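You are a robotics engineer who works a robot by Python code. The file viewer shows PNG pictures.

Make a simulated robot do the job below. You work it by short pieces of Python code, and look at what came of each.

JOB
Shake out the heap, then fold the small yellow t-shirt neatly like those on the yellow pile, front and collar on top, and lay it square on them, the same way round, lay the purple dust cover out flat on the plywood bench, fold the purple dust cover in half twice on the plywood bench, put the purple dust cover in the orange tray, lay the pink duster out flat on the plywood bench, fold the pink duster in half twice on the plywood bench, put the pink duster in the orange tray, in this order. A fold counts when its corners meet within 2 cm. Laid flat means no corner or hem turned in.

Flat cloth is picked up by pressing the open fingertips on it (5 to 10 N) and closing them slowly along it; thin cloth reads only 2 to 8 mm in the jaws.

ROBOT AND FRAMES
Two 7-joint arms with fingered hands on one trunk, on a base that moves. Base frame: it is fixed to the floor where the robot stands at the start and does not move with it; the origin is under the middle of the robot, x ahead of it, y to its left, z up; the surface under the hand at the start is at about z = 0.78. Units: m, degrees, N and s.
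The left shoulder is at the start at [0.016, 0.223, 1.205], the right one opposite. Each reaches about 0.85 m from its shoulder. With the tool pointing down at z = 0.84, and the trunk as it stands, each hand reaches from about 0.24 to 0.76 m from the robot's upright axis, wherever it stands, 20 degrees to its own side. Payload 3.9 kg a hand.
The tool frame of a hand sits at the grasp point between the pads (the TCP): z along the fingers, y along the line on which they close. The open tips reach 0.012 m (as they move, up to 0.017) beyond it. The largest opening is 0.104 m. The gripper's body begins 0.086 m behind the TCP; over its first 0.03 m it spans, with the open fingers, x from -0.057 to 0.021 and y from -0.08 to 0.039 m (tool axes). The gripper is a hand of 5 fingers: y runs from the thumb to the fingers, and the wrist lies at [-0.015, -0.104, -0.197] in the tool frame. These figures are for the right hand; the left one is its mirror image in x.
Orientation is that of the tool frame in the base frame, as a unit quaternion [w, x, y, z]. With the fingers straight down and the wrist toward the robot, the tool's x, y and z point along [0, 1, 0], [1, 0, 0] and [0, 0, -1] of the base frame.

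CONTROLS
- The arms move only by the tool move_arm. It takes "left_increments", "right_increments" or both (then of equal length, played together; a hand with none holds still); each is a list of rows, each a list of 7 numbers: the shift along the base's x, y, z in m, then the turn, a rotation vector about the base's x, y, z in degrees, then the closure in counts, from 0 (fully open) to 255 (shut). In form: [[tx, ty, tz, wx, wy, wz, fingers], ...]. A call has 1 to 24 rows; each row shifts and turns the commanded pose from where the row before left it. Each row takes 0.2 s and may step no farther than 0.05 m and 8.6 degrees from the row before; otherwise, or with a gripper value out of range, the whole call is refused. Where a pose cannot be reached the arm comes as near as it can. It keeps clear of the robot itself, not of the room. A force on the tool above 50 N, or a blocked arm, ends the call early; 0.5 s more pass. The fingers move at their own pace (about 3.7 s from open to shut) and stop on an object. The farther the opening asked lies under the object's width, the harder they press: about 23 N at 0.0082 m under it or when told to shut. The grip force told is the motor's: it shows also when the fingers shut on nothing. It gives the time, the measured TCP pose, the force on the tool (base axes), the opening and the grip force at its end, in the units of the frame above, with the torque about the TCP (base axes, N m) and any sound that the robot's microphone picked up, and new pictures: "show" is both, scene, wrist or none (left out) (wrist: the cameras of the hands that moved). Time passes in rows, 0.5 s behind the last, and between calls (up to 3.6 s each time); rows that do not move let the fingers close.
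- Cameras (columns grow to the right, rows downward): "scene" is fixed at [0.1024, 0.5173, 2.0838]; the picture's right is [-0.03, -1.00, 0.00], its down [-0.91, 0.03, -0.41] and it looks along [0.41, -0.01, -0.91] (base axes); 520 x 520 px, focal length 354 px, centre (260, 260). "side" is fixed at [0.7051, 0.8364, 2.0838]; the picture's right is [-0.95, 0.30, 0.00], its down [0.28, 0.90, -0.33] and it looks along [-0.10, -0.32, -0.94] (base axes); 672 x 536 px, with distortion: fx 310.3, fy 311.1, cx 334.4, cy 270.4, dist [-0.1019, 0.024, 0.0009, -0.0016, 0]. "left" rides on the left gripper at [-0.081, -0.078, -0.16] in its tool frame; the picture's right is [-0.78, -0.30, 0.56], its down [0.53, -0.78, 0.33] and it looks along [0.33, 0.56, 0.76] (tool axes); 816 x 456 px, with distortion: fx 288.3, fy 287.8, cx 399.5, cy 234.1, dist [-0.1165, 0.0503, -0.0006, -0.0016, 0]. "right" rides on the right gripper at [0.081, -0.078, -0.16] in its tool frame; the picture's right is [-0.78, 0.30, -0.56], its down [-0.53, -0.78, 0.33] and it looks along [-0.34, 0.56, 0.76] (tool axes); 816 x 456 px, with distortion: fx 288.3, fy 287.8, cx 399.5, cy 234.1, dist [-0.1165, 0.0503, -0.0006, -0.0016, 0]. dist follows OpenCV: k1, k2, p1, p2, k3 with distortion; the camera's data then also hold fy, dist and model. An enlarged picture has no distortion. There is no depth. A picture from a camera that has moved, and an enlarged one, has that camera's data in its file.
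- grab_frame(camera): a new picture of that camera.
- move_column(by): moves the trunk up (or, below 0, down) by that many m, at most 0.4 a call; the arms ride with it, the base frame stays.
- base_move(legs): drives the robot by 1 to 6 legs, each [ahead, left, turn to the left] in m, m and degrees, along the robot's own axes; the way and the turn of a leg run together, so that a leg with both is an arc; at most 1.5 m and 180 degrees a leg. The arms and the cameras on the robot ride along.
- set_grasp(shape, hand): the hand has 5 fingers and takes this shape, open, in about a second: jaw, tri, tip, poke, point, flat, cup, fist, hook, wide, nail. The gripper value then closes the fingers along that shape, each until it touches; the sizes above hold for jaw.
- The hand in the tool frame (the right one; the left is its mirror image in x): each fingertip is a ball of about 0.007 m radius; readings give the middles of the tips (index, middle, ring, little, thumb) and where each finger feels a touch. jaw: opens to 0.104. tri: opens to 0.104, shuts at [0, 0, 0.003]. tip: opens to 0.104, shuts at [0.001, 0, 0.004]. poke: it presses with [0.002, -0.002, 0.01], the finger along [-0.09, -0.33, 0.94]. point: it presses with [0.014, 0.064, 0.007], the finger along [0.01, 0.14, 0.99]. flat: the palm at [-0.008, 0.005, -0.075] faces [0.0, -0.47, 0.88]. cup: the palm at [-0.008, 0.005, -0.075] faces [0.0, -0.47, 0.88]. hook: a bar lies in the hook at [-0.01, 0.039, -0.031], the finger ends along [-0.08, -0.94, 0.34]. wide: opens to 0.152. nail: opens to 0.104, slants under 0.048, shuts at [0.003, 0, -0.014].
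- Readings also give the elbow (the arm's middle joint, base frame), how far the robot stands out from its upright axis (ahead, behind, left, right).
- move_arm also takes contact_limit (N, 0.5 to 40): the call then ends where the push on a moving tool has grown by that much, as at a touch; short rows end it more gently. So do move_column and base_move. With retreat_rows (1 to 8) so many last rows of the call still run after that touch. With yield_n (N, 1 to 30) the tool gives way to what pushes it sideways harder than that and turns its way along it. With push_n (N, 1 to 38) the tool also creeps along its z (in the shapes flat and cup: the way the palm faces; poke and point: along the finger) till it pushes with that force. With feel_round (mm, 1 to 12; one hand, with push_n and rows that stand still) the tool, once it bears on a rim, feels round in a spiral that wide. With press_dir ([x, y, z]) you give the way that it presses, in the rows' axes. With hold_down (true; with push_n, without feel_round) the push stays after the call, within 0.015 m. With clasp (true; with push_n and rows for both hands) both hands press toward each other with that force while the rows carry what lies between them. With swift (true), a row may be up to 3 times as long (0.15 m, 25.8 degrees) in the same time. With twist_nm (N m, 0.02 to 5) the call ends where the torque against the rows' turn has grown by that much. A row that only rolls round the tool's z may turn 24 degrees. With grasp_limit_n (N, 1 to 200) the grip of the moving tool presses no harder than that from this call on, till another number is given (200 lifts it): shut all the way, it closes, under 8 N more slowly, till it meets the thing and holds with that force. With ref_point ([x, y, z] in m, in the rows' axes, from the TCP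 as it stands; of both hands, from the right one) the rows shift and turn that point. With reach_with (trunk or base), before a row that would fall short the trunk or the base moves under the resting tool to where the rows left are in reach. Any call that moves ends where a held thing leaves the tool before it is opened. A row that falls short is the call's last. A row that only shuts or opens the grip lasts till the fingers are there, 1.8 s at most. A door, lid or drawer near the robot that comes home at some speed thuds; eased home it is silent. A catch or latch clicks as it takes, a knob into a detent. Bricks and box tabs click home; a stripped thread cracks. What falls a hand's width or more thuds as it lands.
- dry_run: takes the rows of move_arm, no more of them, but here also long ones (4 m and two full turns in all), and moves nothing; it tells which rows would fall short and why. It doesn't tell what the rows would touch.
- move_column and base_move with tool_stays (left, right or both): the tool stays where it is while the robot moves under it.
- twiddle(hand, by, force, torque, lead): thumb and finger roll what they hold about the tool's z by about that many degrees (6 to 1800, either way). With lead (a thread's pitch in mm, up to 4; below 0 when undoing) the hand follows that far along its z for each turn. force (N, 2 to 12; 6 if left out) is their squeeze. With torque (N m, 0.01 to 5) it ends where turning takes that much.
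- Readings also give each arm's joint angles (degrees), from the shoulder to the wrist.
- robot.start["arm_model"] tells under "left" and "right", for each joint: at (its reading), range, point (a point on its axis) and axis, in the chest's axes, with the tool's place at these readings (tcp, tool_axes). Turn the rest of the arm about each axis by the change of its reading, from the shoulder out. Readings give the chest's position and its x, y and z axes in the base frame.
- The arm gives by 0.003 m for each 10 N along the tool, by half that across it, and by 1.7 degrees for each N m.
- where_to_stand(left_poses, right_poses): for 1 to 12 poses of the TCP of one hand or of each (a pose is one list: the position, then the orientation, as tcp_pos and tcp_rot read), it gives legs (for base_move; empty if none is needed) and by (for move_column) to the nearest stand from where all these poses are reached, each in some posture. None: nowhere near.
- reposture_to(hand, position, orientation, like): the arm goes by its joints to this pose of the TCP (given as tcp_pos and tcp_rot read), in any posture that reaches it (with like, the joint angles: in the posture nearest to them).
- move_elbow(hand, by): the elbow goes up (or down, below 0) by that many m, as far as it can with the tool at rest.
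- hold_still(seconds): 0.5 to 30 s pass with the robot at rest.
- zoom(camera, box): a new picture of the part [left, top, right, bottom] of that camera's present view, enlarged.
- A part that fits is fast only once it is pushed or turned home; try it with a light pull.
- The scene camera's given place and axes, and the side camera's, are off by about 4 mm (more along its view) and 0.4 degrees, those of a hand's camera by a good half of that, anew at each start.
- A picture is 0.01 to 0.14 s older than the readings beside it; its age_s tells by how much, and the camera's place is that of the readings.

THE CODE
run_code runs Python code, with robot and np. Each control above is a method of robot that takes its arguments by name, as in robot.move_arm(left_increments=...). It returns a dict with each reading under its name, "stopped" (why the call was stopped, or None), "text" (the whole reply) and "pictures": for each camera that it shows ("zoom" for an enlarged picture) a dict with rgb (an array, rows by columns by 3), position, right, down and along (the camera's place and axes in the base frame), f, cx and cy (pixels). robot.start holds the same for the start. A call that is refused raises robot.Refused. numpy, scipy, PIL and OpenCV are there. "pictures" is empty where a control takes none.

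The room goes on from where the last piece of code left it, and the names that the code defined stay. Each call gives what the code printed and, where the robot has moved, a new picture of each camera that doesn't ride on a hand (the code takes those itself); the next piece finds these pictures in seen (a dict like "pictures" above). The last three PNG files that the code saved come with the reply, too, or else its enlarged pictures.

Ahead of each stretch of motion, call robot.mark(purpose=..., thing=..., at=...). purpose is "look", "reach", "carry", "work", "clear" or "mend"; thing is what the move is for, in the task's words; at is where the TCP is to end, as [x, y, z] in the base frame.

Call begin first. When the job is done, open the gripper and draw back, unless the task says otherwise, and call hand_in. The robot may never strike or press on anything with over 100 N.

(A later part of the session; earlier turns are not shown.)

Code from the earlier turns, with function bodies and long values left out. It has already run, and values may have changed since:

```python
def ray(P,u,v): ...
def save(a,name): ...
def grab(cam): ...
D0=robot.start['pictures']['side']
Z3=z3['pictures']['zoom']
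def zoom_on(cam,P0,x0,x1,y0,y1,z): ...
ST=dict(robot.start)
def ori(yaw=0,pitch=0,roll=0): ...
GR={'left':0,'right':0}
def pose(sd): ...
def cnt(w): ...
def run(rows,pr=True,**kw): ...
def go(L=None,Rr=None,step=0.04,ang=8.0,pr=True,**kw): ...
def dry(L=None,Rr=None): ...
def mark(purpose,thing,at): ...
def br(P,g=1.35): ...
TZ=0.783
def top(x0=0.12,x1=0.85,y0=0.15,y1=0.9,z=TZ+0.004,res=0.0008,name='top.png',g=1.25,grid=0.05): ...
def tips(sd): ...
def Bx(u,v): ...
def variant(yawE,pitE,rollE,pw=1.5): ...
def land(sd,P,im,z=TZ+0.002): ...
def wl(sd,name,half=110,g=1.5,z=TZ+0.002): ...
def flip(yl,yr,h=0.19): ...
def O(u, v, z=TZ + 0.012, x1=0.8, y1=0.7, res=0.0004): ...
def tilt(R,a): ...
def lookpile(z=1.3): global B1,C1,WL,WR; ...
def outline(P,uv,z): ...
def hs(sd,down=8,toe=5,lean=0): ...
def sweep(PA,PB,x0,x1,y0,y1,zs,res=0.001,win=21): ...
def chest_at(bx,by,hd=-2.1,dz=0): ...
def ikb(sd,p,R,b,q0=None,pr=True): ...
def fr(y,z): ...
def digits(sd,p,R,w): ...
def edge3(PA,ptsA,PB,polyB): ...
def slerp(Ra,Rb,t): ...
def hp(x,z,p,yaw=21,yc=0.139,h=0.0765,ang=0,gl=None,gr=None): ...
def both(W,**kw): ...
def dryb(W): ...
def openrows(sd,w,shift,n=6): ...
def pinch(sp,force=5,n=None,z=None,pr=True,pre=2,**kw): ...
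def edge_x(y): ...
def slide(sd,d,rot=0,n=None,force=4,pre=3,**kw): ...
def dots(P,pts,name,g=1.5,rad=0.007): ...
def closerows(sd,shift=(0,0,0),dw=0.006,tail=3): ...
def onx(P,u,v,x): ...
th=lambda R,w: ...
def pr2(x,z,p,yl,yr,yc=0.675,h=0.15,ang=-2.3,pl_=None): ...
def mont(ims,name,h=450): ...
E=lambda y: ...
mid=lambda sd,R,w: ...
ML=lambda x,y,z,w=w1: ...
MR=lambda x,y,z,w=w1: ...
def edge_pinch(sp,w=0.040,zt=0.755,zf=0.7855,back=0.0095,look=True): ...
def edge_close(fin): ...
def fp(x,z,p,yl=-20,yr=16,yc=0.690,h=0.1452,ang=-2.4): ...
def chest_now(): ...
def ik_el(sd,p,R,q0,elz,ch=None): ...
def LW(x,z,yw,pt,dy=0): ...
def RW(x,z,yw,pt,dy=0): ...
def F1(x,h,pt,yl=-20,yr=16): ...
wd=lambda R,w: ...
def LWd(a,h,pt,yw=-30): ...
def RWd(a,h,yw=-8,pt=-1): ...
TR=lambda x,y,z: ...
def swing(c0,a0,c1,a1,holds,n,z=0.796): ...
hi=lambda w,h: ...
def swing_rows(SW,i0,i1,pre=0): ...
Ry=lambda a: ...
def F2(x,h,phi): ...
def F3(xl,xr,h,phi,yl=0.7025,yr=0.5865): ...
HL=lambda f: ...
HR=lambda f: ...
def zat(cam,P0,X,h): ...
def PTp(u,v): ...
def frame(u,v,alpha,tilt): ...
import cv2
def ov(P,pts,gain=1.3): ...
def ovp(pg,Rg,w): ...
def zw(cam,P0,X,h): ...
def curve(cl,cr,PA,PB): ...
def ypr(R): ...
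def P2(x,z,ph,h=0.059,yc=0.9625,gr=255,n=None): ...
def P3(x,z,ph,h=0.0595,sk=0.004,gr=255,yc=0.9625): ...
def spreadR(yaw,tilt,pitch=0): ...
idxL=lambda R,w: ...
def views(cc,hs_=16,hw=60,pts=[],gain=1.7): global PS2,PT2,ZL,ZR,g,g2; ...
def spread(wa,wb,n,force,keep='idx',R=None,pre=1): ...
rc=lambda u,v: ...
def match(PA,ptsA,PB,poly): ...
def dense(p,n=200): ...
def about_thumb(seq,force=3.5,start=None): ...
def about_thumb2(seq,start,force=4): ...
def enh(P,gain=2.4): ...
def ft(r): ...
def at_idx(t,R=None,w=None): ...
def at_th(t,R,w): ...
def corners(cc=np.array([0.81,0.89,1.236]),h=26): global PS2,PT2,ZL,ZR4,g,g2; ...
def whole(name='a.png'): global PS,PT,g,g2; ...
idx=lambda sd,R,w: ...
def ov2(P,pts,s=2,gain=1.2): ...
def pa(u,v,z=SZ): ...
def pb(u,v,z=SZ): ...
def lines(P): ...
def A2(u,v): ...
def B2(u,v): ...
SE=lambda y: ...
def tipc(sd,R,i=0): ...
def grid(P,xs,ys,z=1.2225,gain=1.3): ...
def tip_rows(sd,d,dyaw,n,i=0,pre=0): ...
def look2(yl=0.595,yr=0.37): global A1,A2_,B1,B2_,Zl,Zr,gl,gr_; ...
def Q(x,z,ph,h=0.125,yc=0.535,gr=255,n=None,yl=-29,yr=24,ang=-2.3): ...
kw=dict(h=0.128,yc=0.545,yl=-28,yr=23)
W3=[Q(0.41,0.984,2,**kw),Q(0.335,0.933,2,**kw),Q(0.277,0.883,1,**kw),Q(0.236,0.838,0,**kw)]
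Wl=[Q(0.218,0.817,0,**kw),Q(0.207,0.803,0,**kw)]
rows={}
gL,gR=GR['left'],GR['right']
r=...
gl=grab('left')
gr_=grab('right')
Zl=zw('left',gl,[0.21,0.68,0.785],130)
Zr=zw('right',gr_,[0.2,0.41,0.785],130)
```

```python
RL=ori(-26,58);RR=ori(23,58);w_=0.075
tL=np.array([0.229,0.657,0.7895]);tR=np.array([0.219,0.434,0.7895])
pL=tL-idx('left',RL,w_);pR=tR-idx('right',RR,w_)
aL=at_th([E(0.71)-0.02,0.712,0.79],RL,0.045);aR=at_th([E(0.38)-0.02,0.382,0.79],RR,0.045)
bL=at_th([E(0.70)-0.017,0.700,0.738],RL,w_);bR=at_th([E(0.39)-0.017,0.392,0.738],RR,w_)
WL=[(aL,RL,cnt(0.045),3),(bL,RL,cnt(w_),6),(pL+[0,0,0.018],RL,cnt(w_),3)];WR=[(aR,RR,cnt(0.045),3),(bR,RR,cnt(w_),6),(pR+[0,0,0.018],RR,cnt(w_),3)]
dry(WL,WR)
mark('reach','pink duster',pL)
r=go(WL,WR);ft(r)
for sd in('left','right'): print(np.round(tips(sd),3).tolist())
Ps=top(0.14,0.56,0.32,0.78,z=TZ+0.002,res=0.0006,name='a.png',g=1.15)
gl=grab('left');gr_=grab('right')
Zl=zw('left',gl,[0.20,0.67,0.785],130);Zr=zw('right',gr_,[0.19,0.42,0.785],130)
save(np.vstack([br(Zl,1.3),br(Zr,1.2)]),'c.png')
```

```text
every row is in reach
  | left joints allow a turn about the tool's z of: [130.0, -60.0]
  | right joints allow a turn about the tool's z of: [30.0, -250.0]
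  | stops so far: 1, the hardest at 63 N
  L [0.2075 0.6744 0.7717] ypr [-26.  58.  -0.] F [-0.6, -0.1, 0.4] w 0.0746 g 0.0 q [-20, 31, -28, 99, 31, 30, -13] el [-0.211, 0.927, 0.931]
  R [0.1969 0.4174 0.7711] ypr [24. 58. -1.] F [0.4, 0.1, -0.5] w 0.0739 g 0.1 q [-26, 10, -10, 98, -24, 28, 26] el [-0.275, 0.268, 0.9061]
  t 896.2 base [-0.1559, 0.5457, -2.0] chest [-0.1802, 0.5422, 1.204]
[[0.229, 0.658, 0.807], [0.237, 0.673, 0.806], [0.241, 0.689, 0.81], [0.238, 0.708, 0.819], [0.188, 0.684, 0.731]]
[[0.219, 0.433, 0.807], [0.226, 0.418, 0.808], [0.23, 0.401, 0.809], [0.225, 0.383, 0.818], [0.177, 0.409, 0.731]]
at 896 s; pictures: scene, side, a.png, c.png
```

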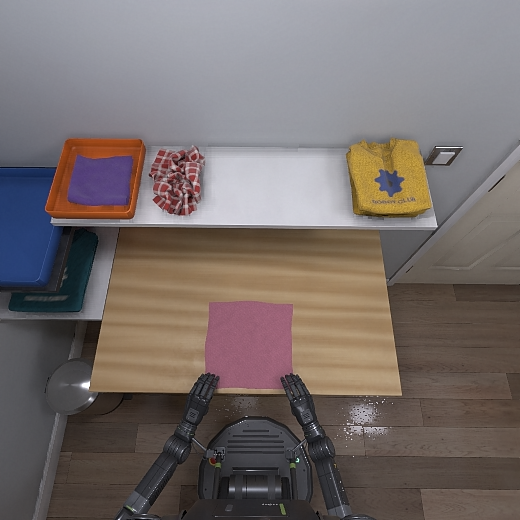

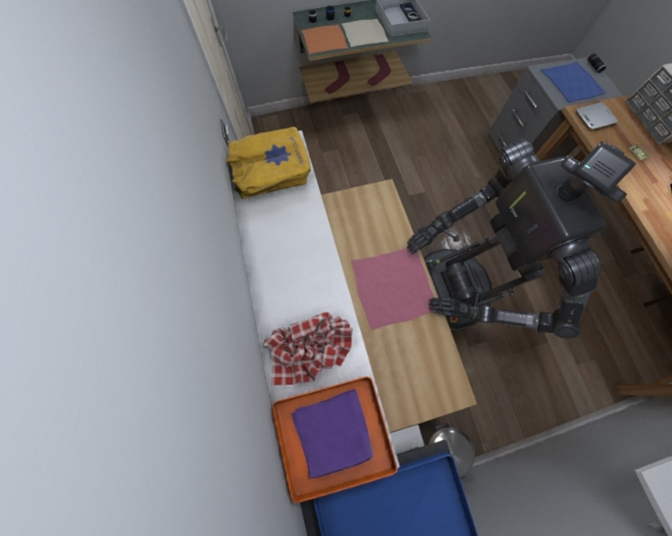

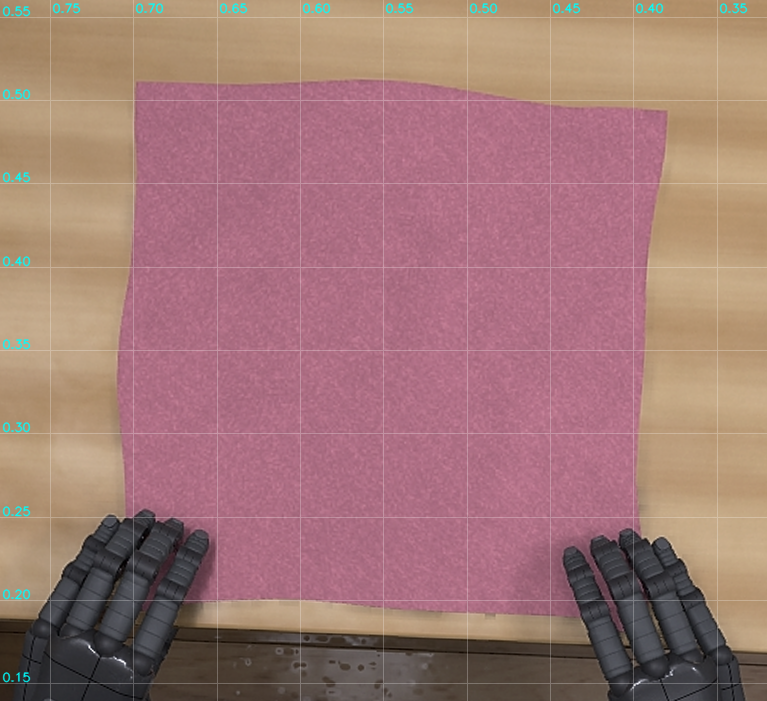

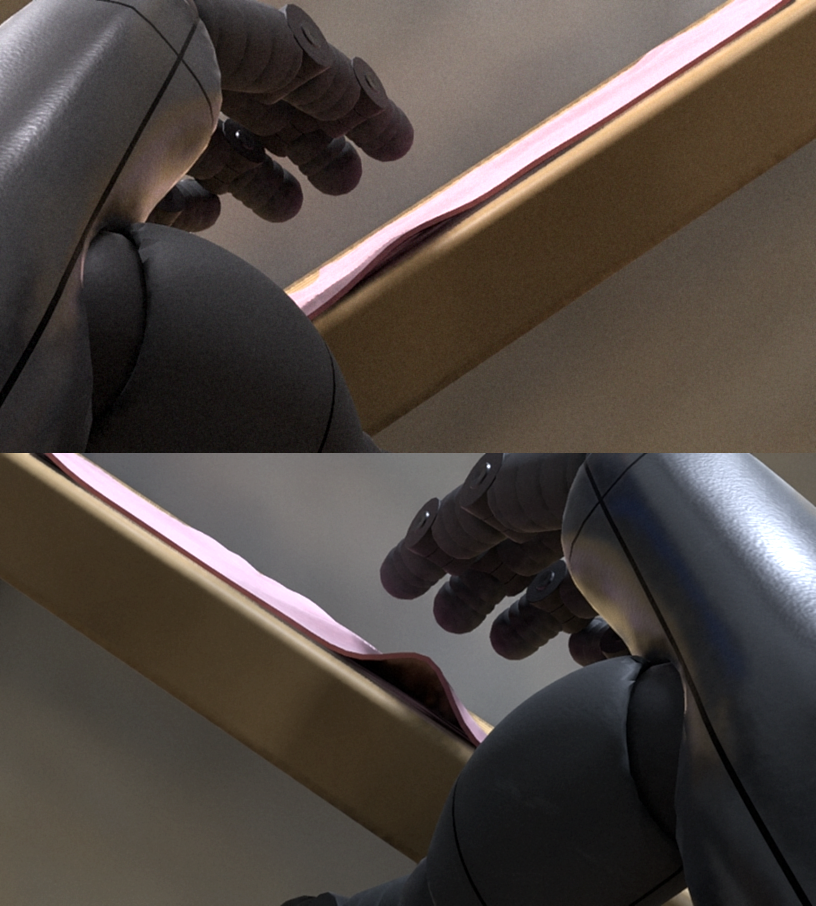

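```python
gL,gR=GR['left'],GR['right']
mark('work','pink duster',pose('left')[0]+[-0.038,0.002,-0.017])
r=run({'left_increments':[[0,0,-0.0058,0,0,0,gL]]*3,'right_increments':[[0,0,-0.0058,0,0,0,gR]]*3},pr=False)
rows={'left_increments':tip_rows('left',[-0.039,0.002],0,4,pre=2),'right_increments':tip_rows('right',[-0.038,0.001],0,4,pre=2)}
r=run(rows,push_n=3,press_dir=[0,0,-1]);ft(r)
for sd in('left','right'): print(np.round(tips(sd),3).tolist())
r=run({'left_increments':[[0,0,0.008,0,0,0,gL]]*2,'right_increments':[[0,0,0.008,0,0,0,gR]]*2})
for sd in('left','right'): print(np.round(tips(sd),3).tolist())
Ps=top(0.12,0.54,0.32,0.78,z=TZ+0.002,res=0.0006,name='a.png',g=1.15)
gl=grab('left');gr_=grab('right')
Zl=zw('left',gl,[0.17,0.67,0.785],130);Zr=zw('right',gr_,[0.16,0.42,0.785],130)
save(np.vstack([br(Zl,1.3),br(Zr,1.2)]),'c.png')
Pb=zoom_on('side',D0,0.13,0.50,0.36,0.74,TZ);save(br(Pb,1.3),'b.png')
```

```text
| left joints allow a turn about the tool's z of: [290.0, -60.0]
  | right joints allow a turn about the tool's z of: [30.0, -180.0]
  | stops so far: 1, the hardest at 63 N
  L [0.1682 0.6768 0.7517] ypr [-26.  58.  -0.] F [0.2, -0.2, 3.0] w 0.0749 g 0.0 q [-24, 31, -29, 96, 29, 37, -13] el [-0.231, 0.928, 0.938]
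  R [0.1592 0.4193 0.7501] ypr [23. 59. -0.] F [1.6, 0.4, 4.5] w 0.0761 g 0.1 q [-30, 8, -9, 96, -23, 35, 23] el [-0.297, 0.279, 0.915]
  t 899.8 base [-0.1559, 0.5457, -2.0] chest [-0.1809, 0.5424, 1.204]
[[0.189, 0.659, 0.788], [0.197, 0.674, 0.788], [0.201, 0.691, 0.79], [0.198, 0.71, 0.799], [0.149, 0.686, 0.711]]
[[0.182, 0.435, 0.788], [0.188, 0.419, 0.788], [0.192, 0.402, 0.788], [0.187, 0.385, 0.797], [0.14, 0.411, 0.71]]
  | left joints allow a turn about the tool's z of: [100.0, -60.0]
  | right joints allow a turn about the tool's z of: [30.0, -180.0]
  | stops so far: 1, the hardest at 63 N
  L [0.1681 0.6764 0.7661] ypr [-26.  58.  -0.] F [-0.7, 0.0, 0.3] w 0.0749 g 0.0 q [-26, 32, -28, 100, 30, 34, -14] el [-0.237, 0.931, 0.943]
  R [0.1581 0.4191 0.7633] ypr [23. 58. -0.] F [0.4, 0.1, -1.0] w 0.0739 g 0.1 q [-31, 9, -9, 99, -23, 32, 24] el [-0.304, 0.274, 0.92]
  t 900.7 base [-0.156, 0.5457, -2.0] chest [-0.1807, 0.5423, 1.2039]
[[0.189, 0.66, 0.801], [0.197, 0.674, 0.801], [0.202, 0.691, 0.804], [0.198, 0.71, 0.813], [0.148, 0.686, 0.726]]
[[0.18, 0.435, 0.799], [0.187, 0.42, 0.799], [0.191, 0.402, 0.801], [0.186, 0.385, 0.81], [0.138, 0.411, 0.723]]
at 901 s; pictures: scene, side, a.png, c.png, b.png
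```

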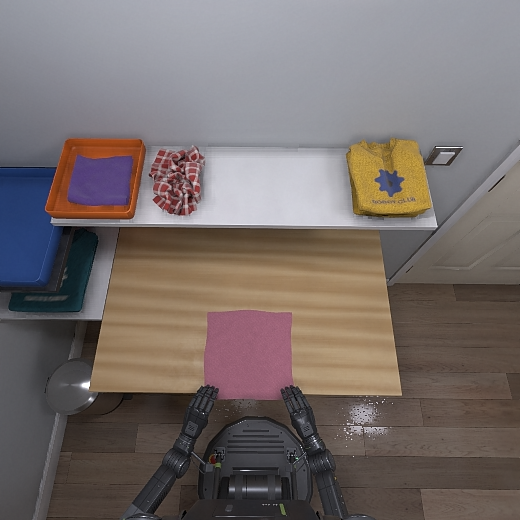

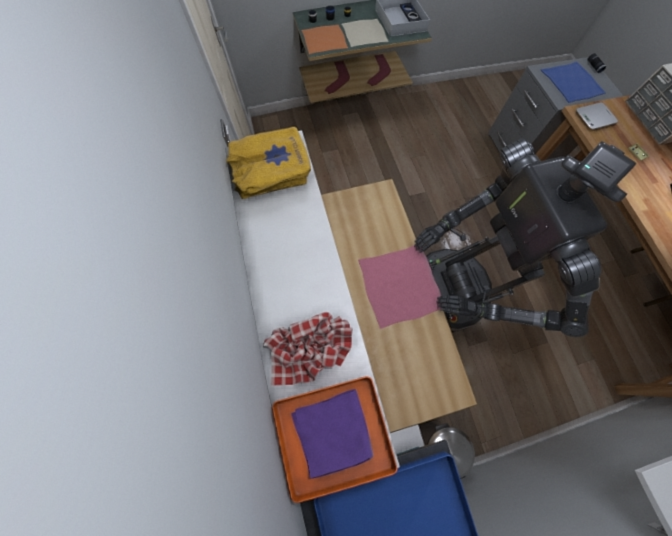

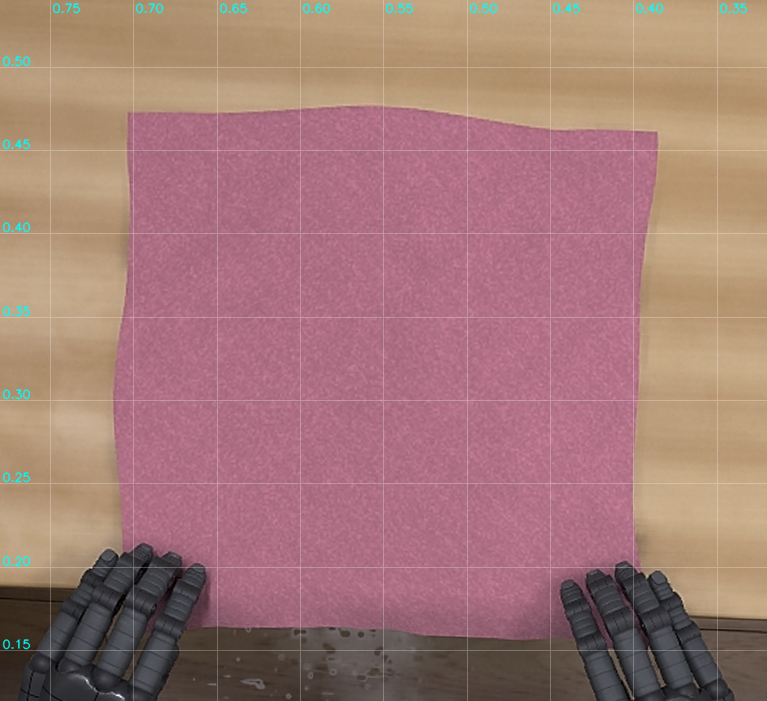

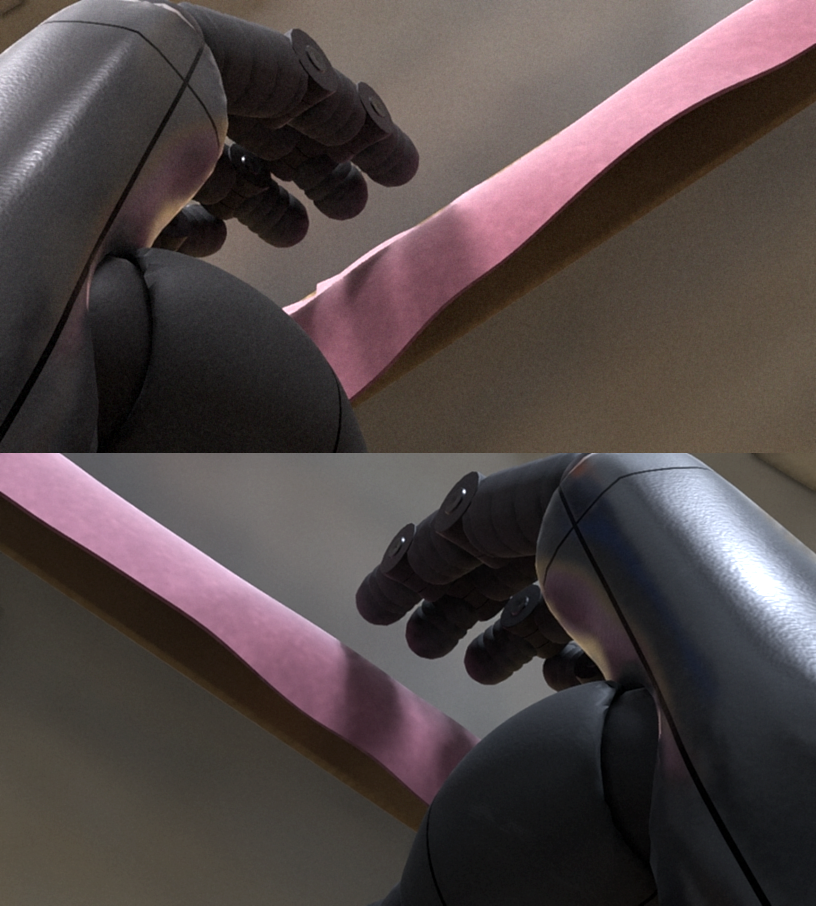

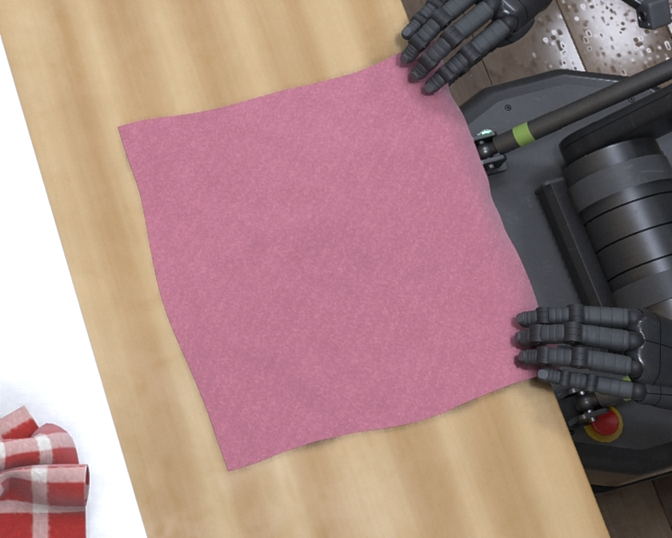

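```python
def hemline(Z_,pts,xs_):
    for (u,v) in pts:
        o,d=ray(Z_,u,v);out=[]
        for x in xs_: out.append((o+d*(x-o[0])/d[0]).round(3).tolist())
        print((u,v),out)
hemline(Zl,[(355,398),(420,335),(480,272),(600,170)],[0.155,0.162])
hemline(Zr,[(428,803-453),(365,750-453),(290,700-453),(205,627-453)],[0.148,0.155])
print(E(0.68),E(0.41))
```

```text
(355, 398) [[0.155, 0.699, 0.761], [0.162, 0.7, 0.761]]
(420, 335) [[0.155, 0.681, 0.765], [0.162, 0.681, 0.764]]
(480, 272) [[0.155, 0.664, 0.769], [0.162, 0.663, 0.768]]
(600, 170) [[0.155, 0.631, 0.773], [0.162, 0.629, 0.772]]
(428, 350) [[0.148, 0.402, 0.766], [0.155, 0.401, 0.765]]
(365, 297) [[0.148, 0.419, 0.768], [0.155, 0.419, 0.767]]
(290, 247) [[0.148, 0.438, 0.768], [0.155, 0.439, 0.767]]
(205, 174) [[0.148, 0.462, 0.77], [0.155, 0.463, 0.77]]
0.17912149532710278 0.16827102803738317
at 901 s; pictures: none, as the robot has not moved
```

```python
w_=0.05;yL,yR=0.681,0.412
preL=at_th([E(yL)-0.0085,yL,0.746],RL,w_);preR=at_th([E(yR)-0.0085,yR,0.746],RR,w_)
mark('reach','pink duster',preL)
r=go([(preL,RL,cnt(w_),6)],[(preR,RR,cnt(w_),6)],pr=False)
for sd in('left','right'): print(np.round(tips(sd),3).tolist())
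gl=grab('left');gr_=grab('right')
Z1=zw('left',gl,[0.17,0.68,0.77],110);Z2=zw('right',gr_,[0.16,0.41,0.77],110)
fin={'left':at_th([E(yL)-0.0108,yL,0.7855],RL,0.002),'right':at_th([E(yR)-0.0108,yR,0.7855],RR,0.002)}
r=edge_close(fin);ft(r)
for sd in('left','right'): print(np.round(tips(sd),3).tolist())
gl=grab('left');gr_=grab('right')
Zl=zw('left',gl,pose('left')[0],110);Zr=zw('right',gr_,pose('right')[0],110)
save(np.hstack([np.vstack([br(Z1,1.4),br(Z2,1.3)]),np.vstack([br(Zl,1.4),br(Zr,1.3)])]),'c.png')
Ps=top(0.12,0.54,0.32,0.78,z=TZ+0.002,res=0.0006,name='a.png',g=1.15)
```

```text
[[0.199, 0.661, 0.799], [0.207, 0.675, 0.8], [0.211, 0.692, 0.802], [0.209, 0.709, 0.81], [0.171, 0.681, 0.745]]
[[0.191, 0.431, 0.801], [0.197, 0.415, 0.801], [0.2, 0.399, 0.803], [0.199, 0.381, 0.812], [0.16, 0.411, 0.746]]
  | left joints allow a turn about the tool's z of: [100.0, -60.0]
  | right joints allow a turn about the tool's z of: [30.0, -90.0]
  | stops so far: 1, the hardest at 63 N
  L [0.1699 0.6808 0.7936] ypr [-27.  58.   1.] F [-0.6, -0.8, 0.4] w 0.0 g 22.8 q [-28, 33, -24, 107, 31, 30, -15] el [-0.246, 0.938, 0.951]
  R [0.1586 0.4128 0.7934] ypr [23. 58. -0.] F [0.3, 0.5, 0.3] w 0.0 g 22.8 q [-33, 12, -10, 107, -23, 27, 26] el [-0.313, 0.259, 0.928]
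  t 905.8 base [-0.1559, 0.5457, -2.0] chest [-0.1808, 0.5422, 1.2039]
[[0.172, 0.673, 0.794], [0.179, 0.69, 0.792], [0.182, 0.706, 0.793], [0.18, 0.722, 0.802], [0.168, 0.681, 0.784]]
[[0.163, 0.421, 0.794], [0.169, 0.407, 0.795], [0.17, 0.388, 0.793], [0.167, 0.371, 0.802], [0.159, 0.413, 0.784]]
at 906 s; pictures: scene, side, c.png, a.png
```

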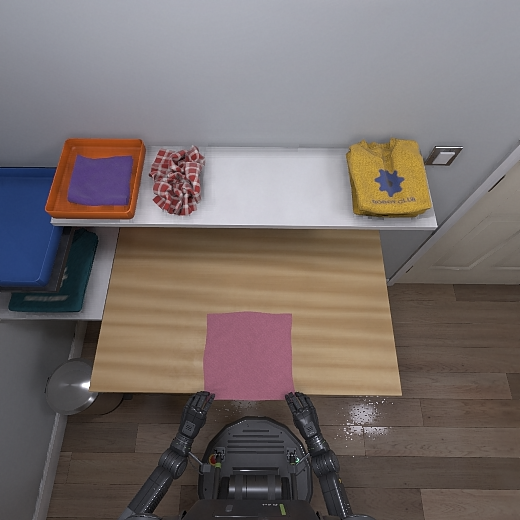

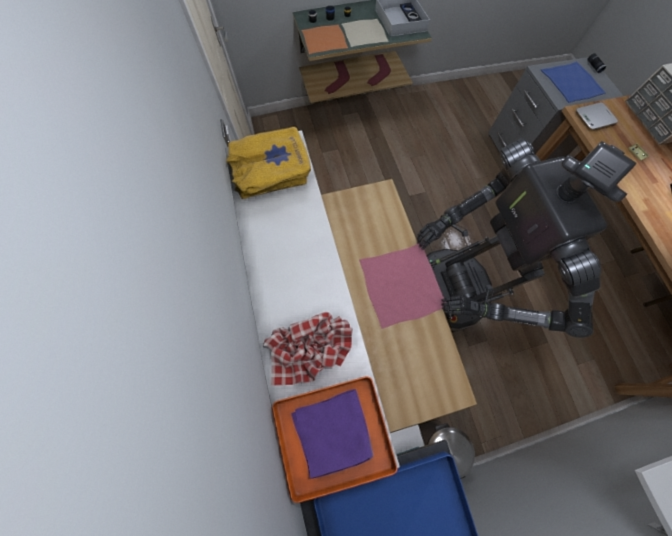

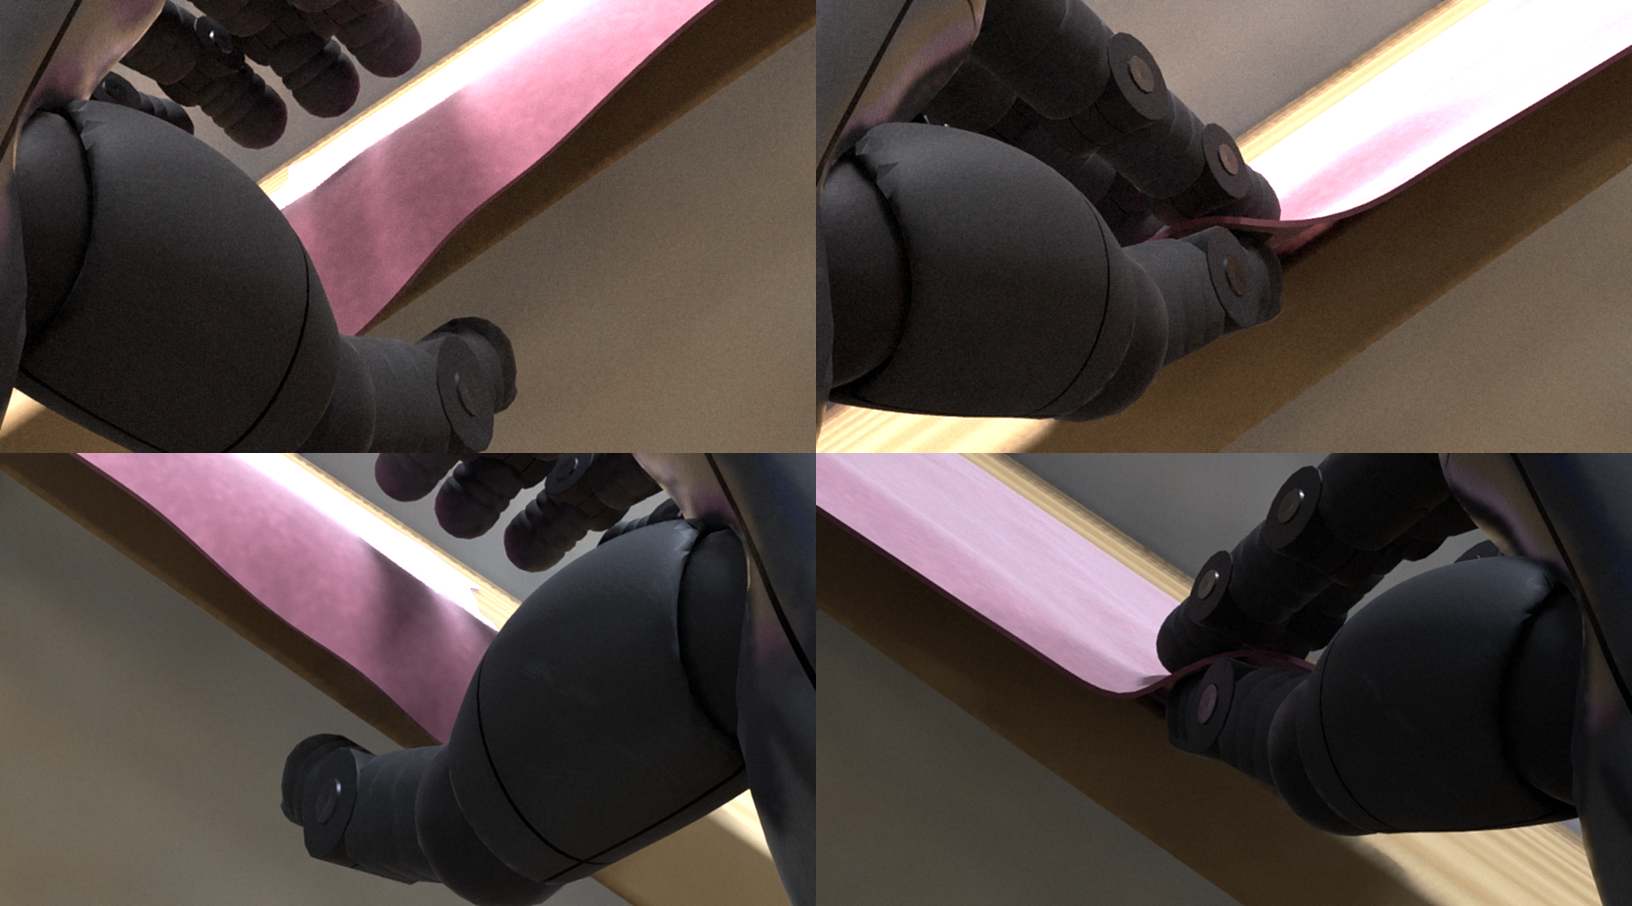

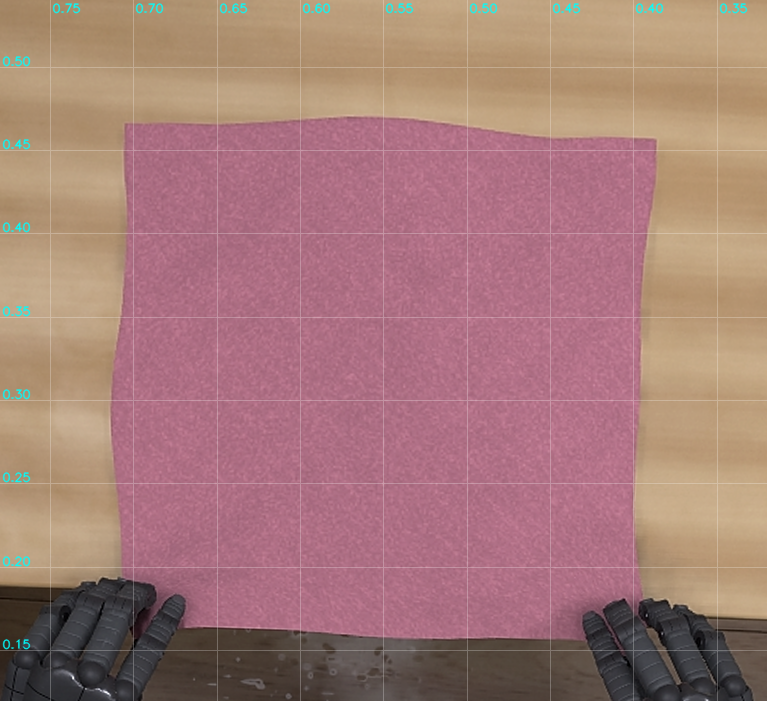

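```python
k1=lambda t,ang=-2.6: dict(h=0.134,yc=0.5468-0.003*t,yl=-26,yr=23,ang=ang)
F1=[Q(0.185,0.822,8,**k1(0.1)),Q(0.235,0.872,28,**k1(0.3)),Q(0.285,0.915,48,**k1(0.5)),Q(0.305,0.924,56,**k1(0.6)),Q(0.335,0.895,66,**k1(0.7)),Q(0.37,0.861,75,**k1(0.9)),Q(0.40,0.832,81,**k1(1,-2.8))]
F1e=Q(0.427,0.805,84,**k1(1,-2.8))
dryb(F1+[F1e])
b=(-0.156,0.5457,-2.0,0)
ql=np.array(ST['left_joint angles']);qr=np.array(ST['right_joint angles'])
for w in F1+[F1e]: ql=ikb('left',w[0][0],w[0][1],b,q0=ql)
for w in F1+[F1e]: qr=ikb('right',w[1][0],w[1][1],b,q0=qr)
digits('left',F1e[0][0],F1e[0][1],0.0);digits('left',F1e[0][0],F1e[0][1],0.03);print(ypr(F1e[0][1]),ypr(F1e[1][1]))
```

```text
every row is in reach
l [0.191 0.68  0.822] [-29, 32, -17, 116, 38, 11, -17] err 0.0 0.0 el [-0.25  0.93  0.95] wr [0.   0.79 0.86]
l [0.241 0.68  0.872] [-16, 21, -4, 128, 33, -38, -2] err 0.0 0.0 el [-0.2   0.88  0.91] wr [0.08 0.79 0.98]
l [0.291 0.679 0.915] [11, 30, -12, 123, 39, -69, 22] err 0.0 0.0 el [-0.06  0.92  0.93] wr [0.17 0.79 1.07]
l [0.311 0.679 0.924] [23, 36, -21, 116, 47, -72, 31] err 0.0 0.0 el [-0.01  0.95  0.96] wr [0.22 0.79 1.09]
l [0.341 0.679 0.895] [34, 38, -32, 101, 56, -71, 31] err 0.0 0.0 el [0.03 0.95 0.99] wr [0.28 0.79 1.08]
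l [0.376 0.678 0.861] [44, 34, -40, 83, 63, -71, 26] err 0.0 0.0 el [0.07 0.93 1.01] wr [0.34 0.79 1.05]
l [0.407 0.678 0.832] [51, 28, -45, 64, 69, -70, 19] err 0.0 0.0 el [0.11 0.89 1.02] wr [0.39 0.79 1.03]
l [0.434 0.678 0.805] [57, 20, -46, 44, 71, -69, 9] err 0.0 0.0 el [0.14 0.85 1.04] wr [0.43 0.79 1.  ]
r [0.179 0.413 0.822] [-30, 20, -15, 117, -20, 7, 32] err 0.0 0.0 el [-0.3   0.21  0.93] wr [-0.02  0.31  0.87]
r [0.229 0.412 0.872] [-5, 40, -29, 129, 0, -35, 43] err 0.0 0.0 el [-0.17  0.11  0.94] wr [0.06 0.31 0.98]
r [0.279 0.411 0.915] [26, 43, -38, 124, 34, -61, 44] err 0.0 0.0 el [-0.04  0.1   0.98] wr [0.16 0.31 1.07]
r [0.299 0.411 0.924] [37, 43, -42, 117, 45, -66, 45] err 0.0 0.0 el [0.   0.1  1.01] wr [0.2  0.31 1.1 ]
r [0.329 0.411 0.895] [45, 39, -49, 102, 55, -67, 40] err 0.0 0.0 el [0.04 0.12 1.02] wr [0.26 0.31 1.08]
r [0.364 0.41  0.861] [52, 32, -54, 83, 64, -68, 33] err 0.0 0.0 el [0.07 0.15 1.03] wr [0.33 0.31 1.06]
r [0.393 0.41  0.832] [56, 25, -56, 64, 69, -68, 24] err 0.0 0.0 el [0.1  0.18 1.04] wr [0.38 0.31 1.03]
r [0.42  0.41  0.805] [59, 16, -55, 44, 71, -68, 13] err 0.0 0.0 el [0.13 0.23 1.05] wr [0.42 0.31 1.  ]
   idx [0.438 0.669 0.802]   mid [0.439 0.684 0.794]   ring [0.441 0.701 0.79 ]   lit [0.448 0.72  0.795]   th [0.426 0.678 0.805]   ringPIP [0.482 0.713 0.812]   litPIP [0.484 0.731 0.814]   thIP [0.413 0.694 0.836]   thB [0.401 0.71  0.869]   wrist [0.429 0.789 0.999]   cam [0.432 0.682 1.   ]
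   idx [0.451 0.666 0.796]   mid [0.452 0.681 0.788]   ring [0.454 0.698 0.784]   lit [0.461 0.716 0.789]   th [0.413 0.682 0.811]   ringPIP [0.49  0.711 0.808]   litPIP [0.492 0.729 0.811]   thIP [0.405 0.696 0.84 ]   thB [0.401 0.71  0.869]   wrist [0.429 0.789 0.999]   cam [0.432 0.682 1.   ]
[-15. -23. -28.] [ 13. -23.  25.]
at 906 s; pictures: scene, side
```

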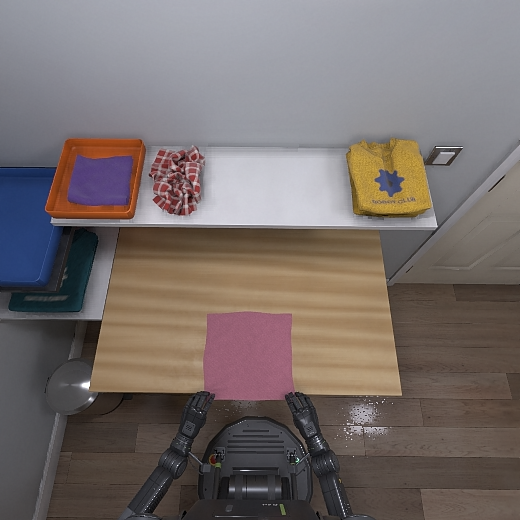

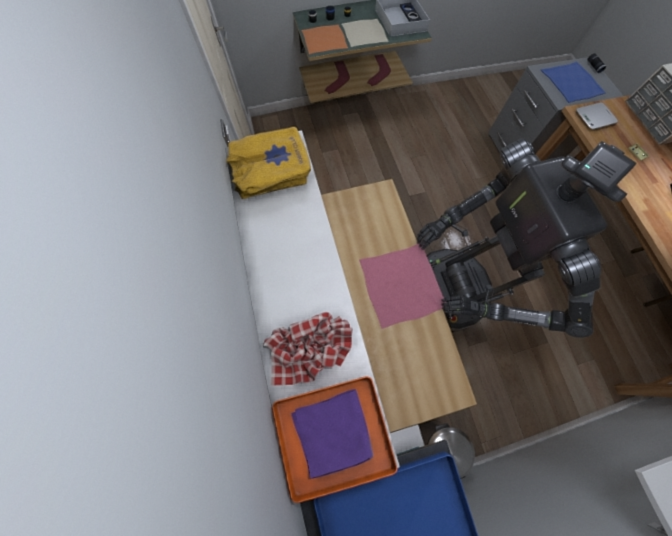

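```python
mark('work','pink duster',F1[-1][0][0])
r=both(F1,step=0.018,ang=5)
Ps=top(0.22,0.54,0.32,0.78,z=TZ+0.002,res=0.0006,name='a.png',g=1.15)
gl=grab('left');gr_=grab('right')
mont([br(gl,1.3),br(gr_,1.3)],'c.png',h=456)
Pb=zoom_on('side',D0,0.25,0.50,0.36,0.74,TZ);save(br(Pb,1.3),'b.png')
```

```text
| left joints allow a turn about the tool's z of: [50.0, -90.0]
  | right joints allow a turn about the tool's z of: [90.0, -50.0]
  | stops so far: 1, the hardest at 63 N
  L [0.407  0.6773 0.8322] ypr [-14. -20. -27.] F [-0.2, -1.1, 0.1] w 0.0 g 23.5 q [42, 13, -13, 66, 43, -86, 10] el [0.096, 0.826, 0.974]
  R [0.3942 0.4099 0.8319] ypr [ 13. -20.  24.] F [-0.5, 1.0, -0.1] w 0.0 g 22.9 q [50, 21, -40, 66, 58, -76, 21] el [0.094, 0.206, 1.008]
  t 911.4 base [-0.1559, 0.5457, -2.0] chest [-0.1755, 0.5416, 1.2035]
at 911 s; pictures: scene, side, a.png, c.png, b.png
```

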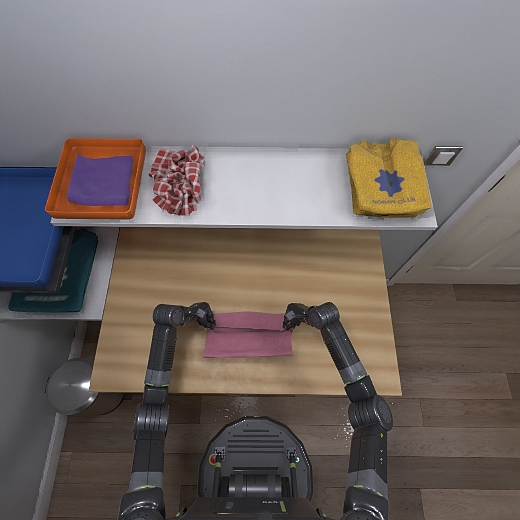

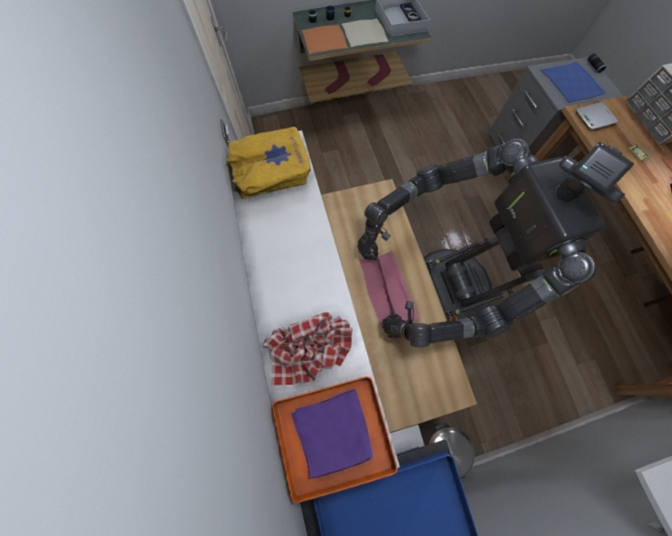

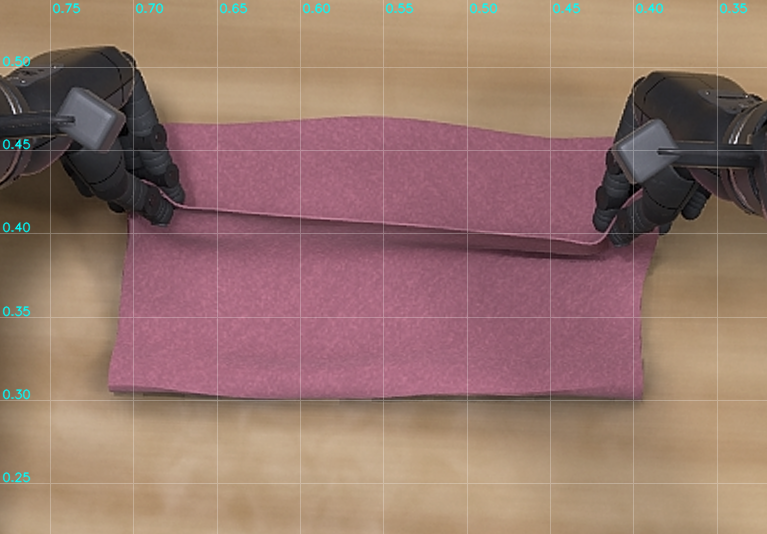

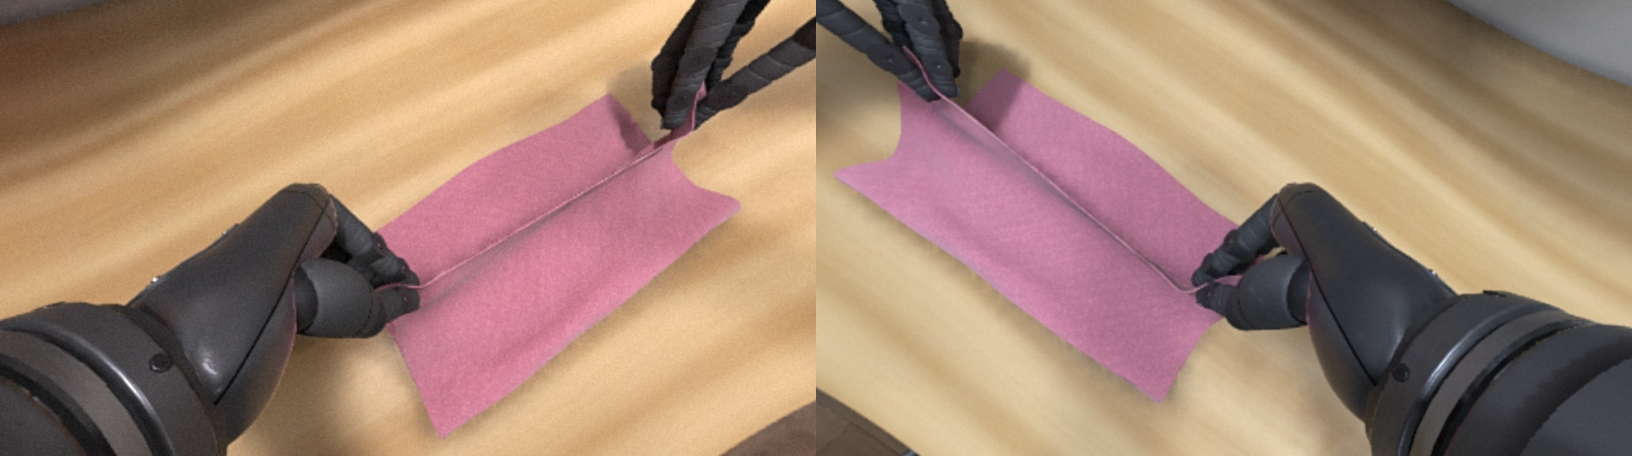

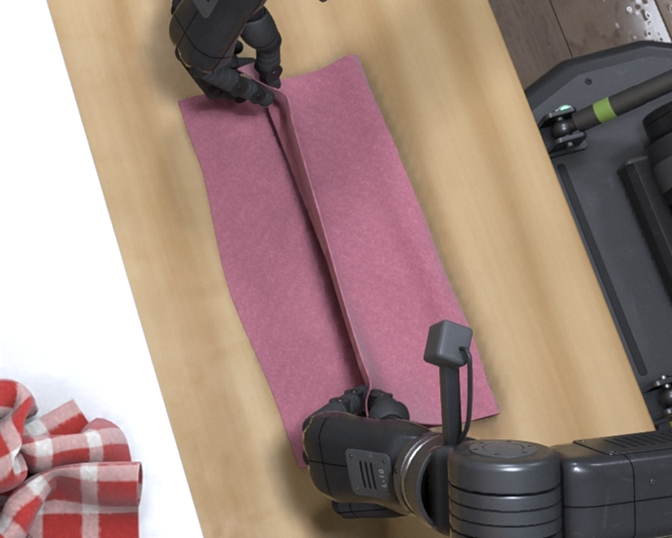

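```python
F1e=[Q(0.416,0.819,83,**k1(1,-2.8)),Q(0.428,0.809,84,**k1(1,-2.8))]
mark('work','pink duster',F1e[-1][0][0])
r=both(F1e,step=0.008,ang=5);ft(r)
for sd in('left','right'): print(np.round(tips(sd),3).tolist())
Ps=top(0.26,0.54,0.33,0.76,z=TZ+0.002,res=0.0005,name='a.png',g=1.15)
gl=grab('left');gr_=grab('right')
def ends(n='c.png',h=110):
    global gl,gr_,Z1,Z2,Z3,Z4
    gl=grab('left');gr_=grab('right')
    Z1=zw('left',gl,pose('left')[0],h);Z2=zw('right',gr_,pose('right')[0],h);Z3=zw('right',gr_,pose('left')[0]+[0.01,0,-0.01],h*0.8);Z4=zw('left',gl,pose('right')[0]+[0.01,0,-0.01],h*0.8)
    f=lambda P,g: cv2.resize(np.clip(br(P,g),0,255).astype(np.uint8),(816,453))
    save(np.hstack([np.vstack([f(Z1,1.4),f(Z3,1.4)]),np.vstack([f(Z2,1.4),f(Z4,1.4)])]),n)
ends()
Pb=zoom_on('side',D0,0.27,0.50,0.36,0.74,TZ);save(br(Pb,1.3),'b.png')
```

```text
| left joints allow a turn about the tool's z of: [30.0, -70.0]
  | right joints allow a turn about the tool's z of: [60.0, -30.0]
  | stops so far: 1, the hardest at 63 N
  L [0.4339 0.6767 0.8095] ypr [-15. -22. -28.] F [0.0, -1.0, 0.1] w 0.0 g 23.2 q [49, 11, -14, 48, 43, -81, 4] el [0.124, 0.81, 1.001]
  R [0.4211 0.4091 0.8092] ypr [ 13. -23.  25.] F [-0.3, 0.8, -0.6] w 0.0 g 22.8 q [55, 14, -40, 48, 60, -74, 12] el [0.119, 0.239, 1.025]
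  t 913.6 base [-0.1559, 0.5457, -2.0] chest [-0.175, 0.5415, 1.2035]
[[0.435, 0.669, 0.807], [0.433, 0.687, 0.802], [0.435, 0.702, 0.797], [0.441, 0.719, 0.801], [0.427, 0.676, 0.809]]
[[0.422, 0.417, 0.807], [0.424, 0.403, 0.799], [0.422, 0.384, 0.798], [0.43, 0.367, 0.802], [0.415, 0.408, 0.808]]
at 914 s; pictures: scene, side, a.png, c.png, b.png
```

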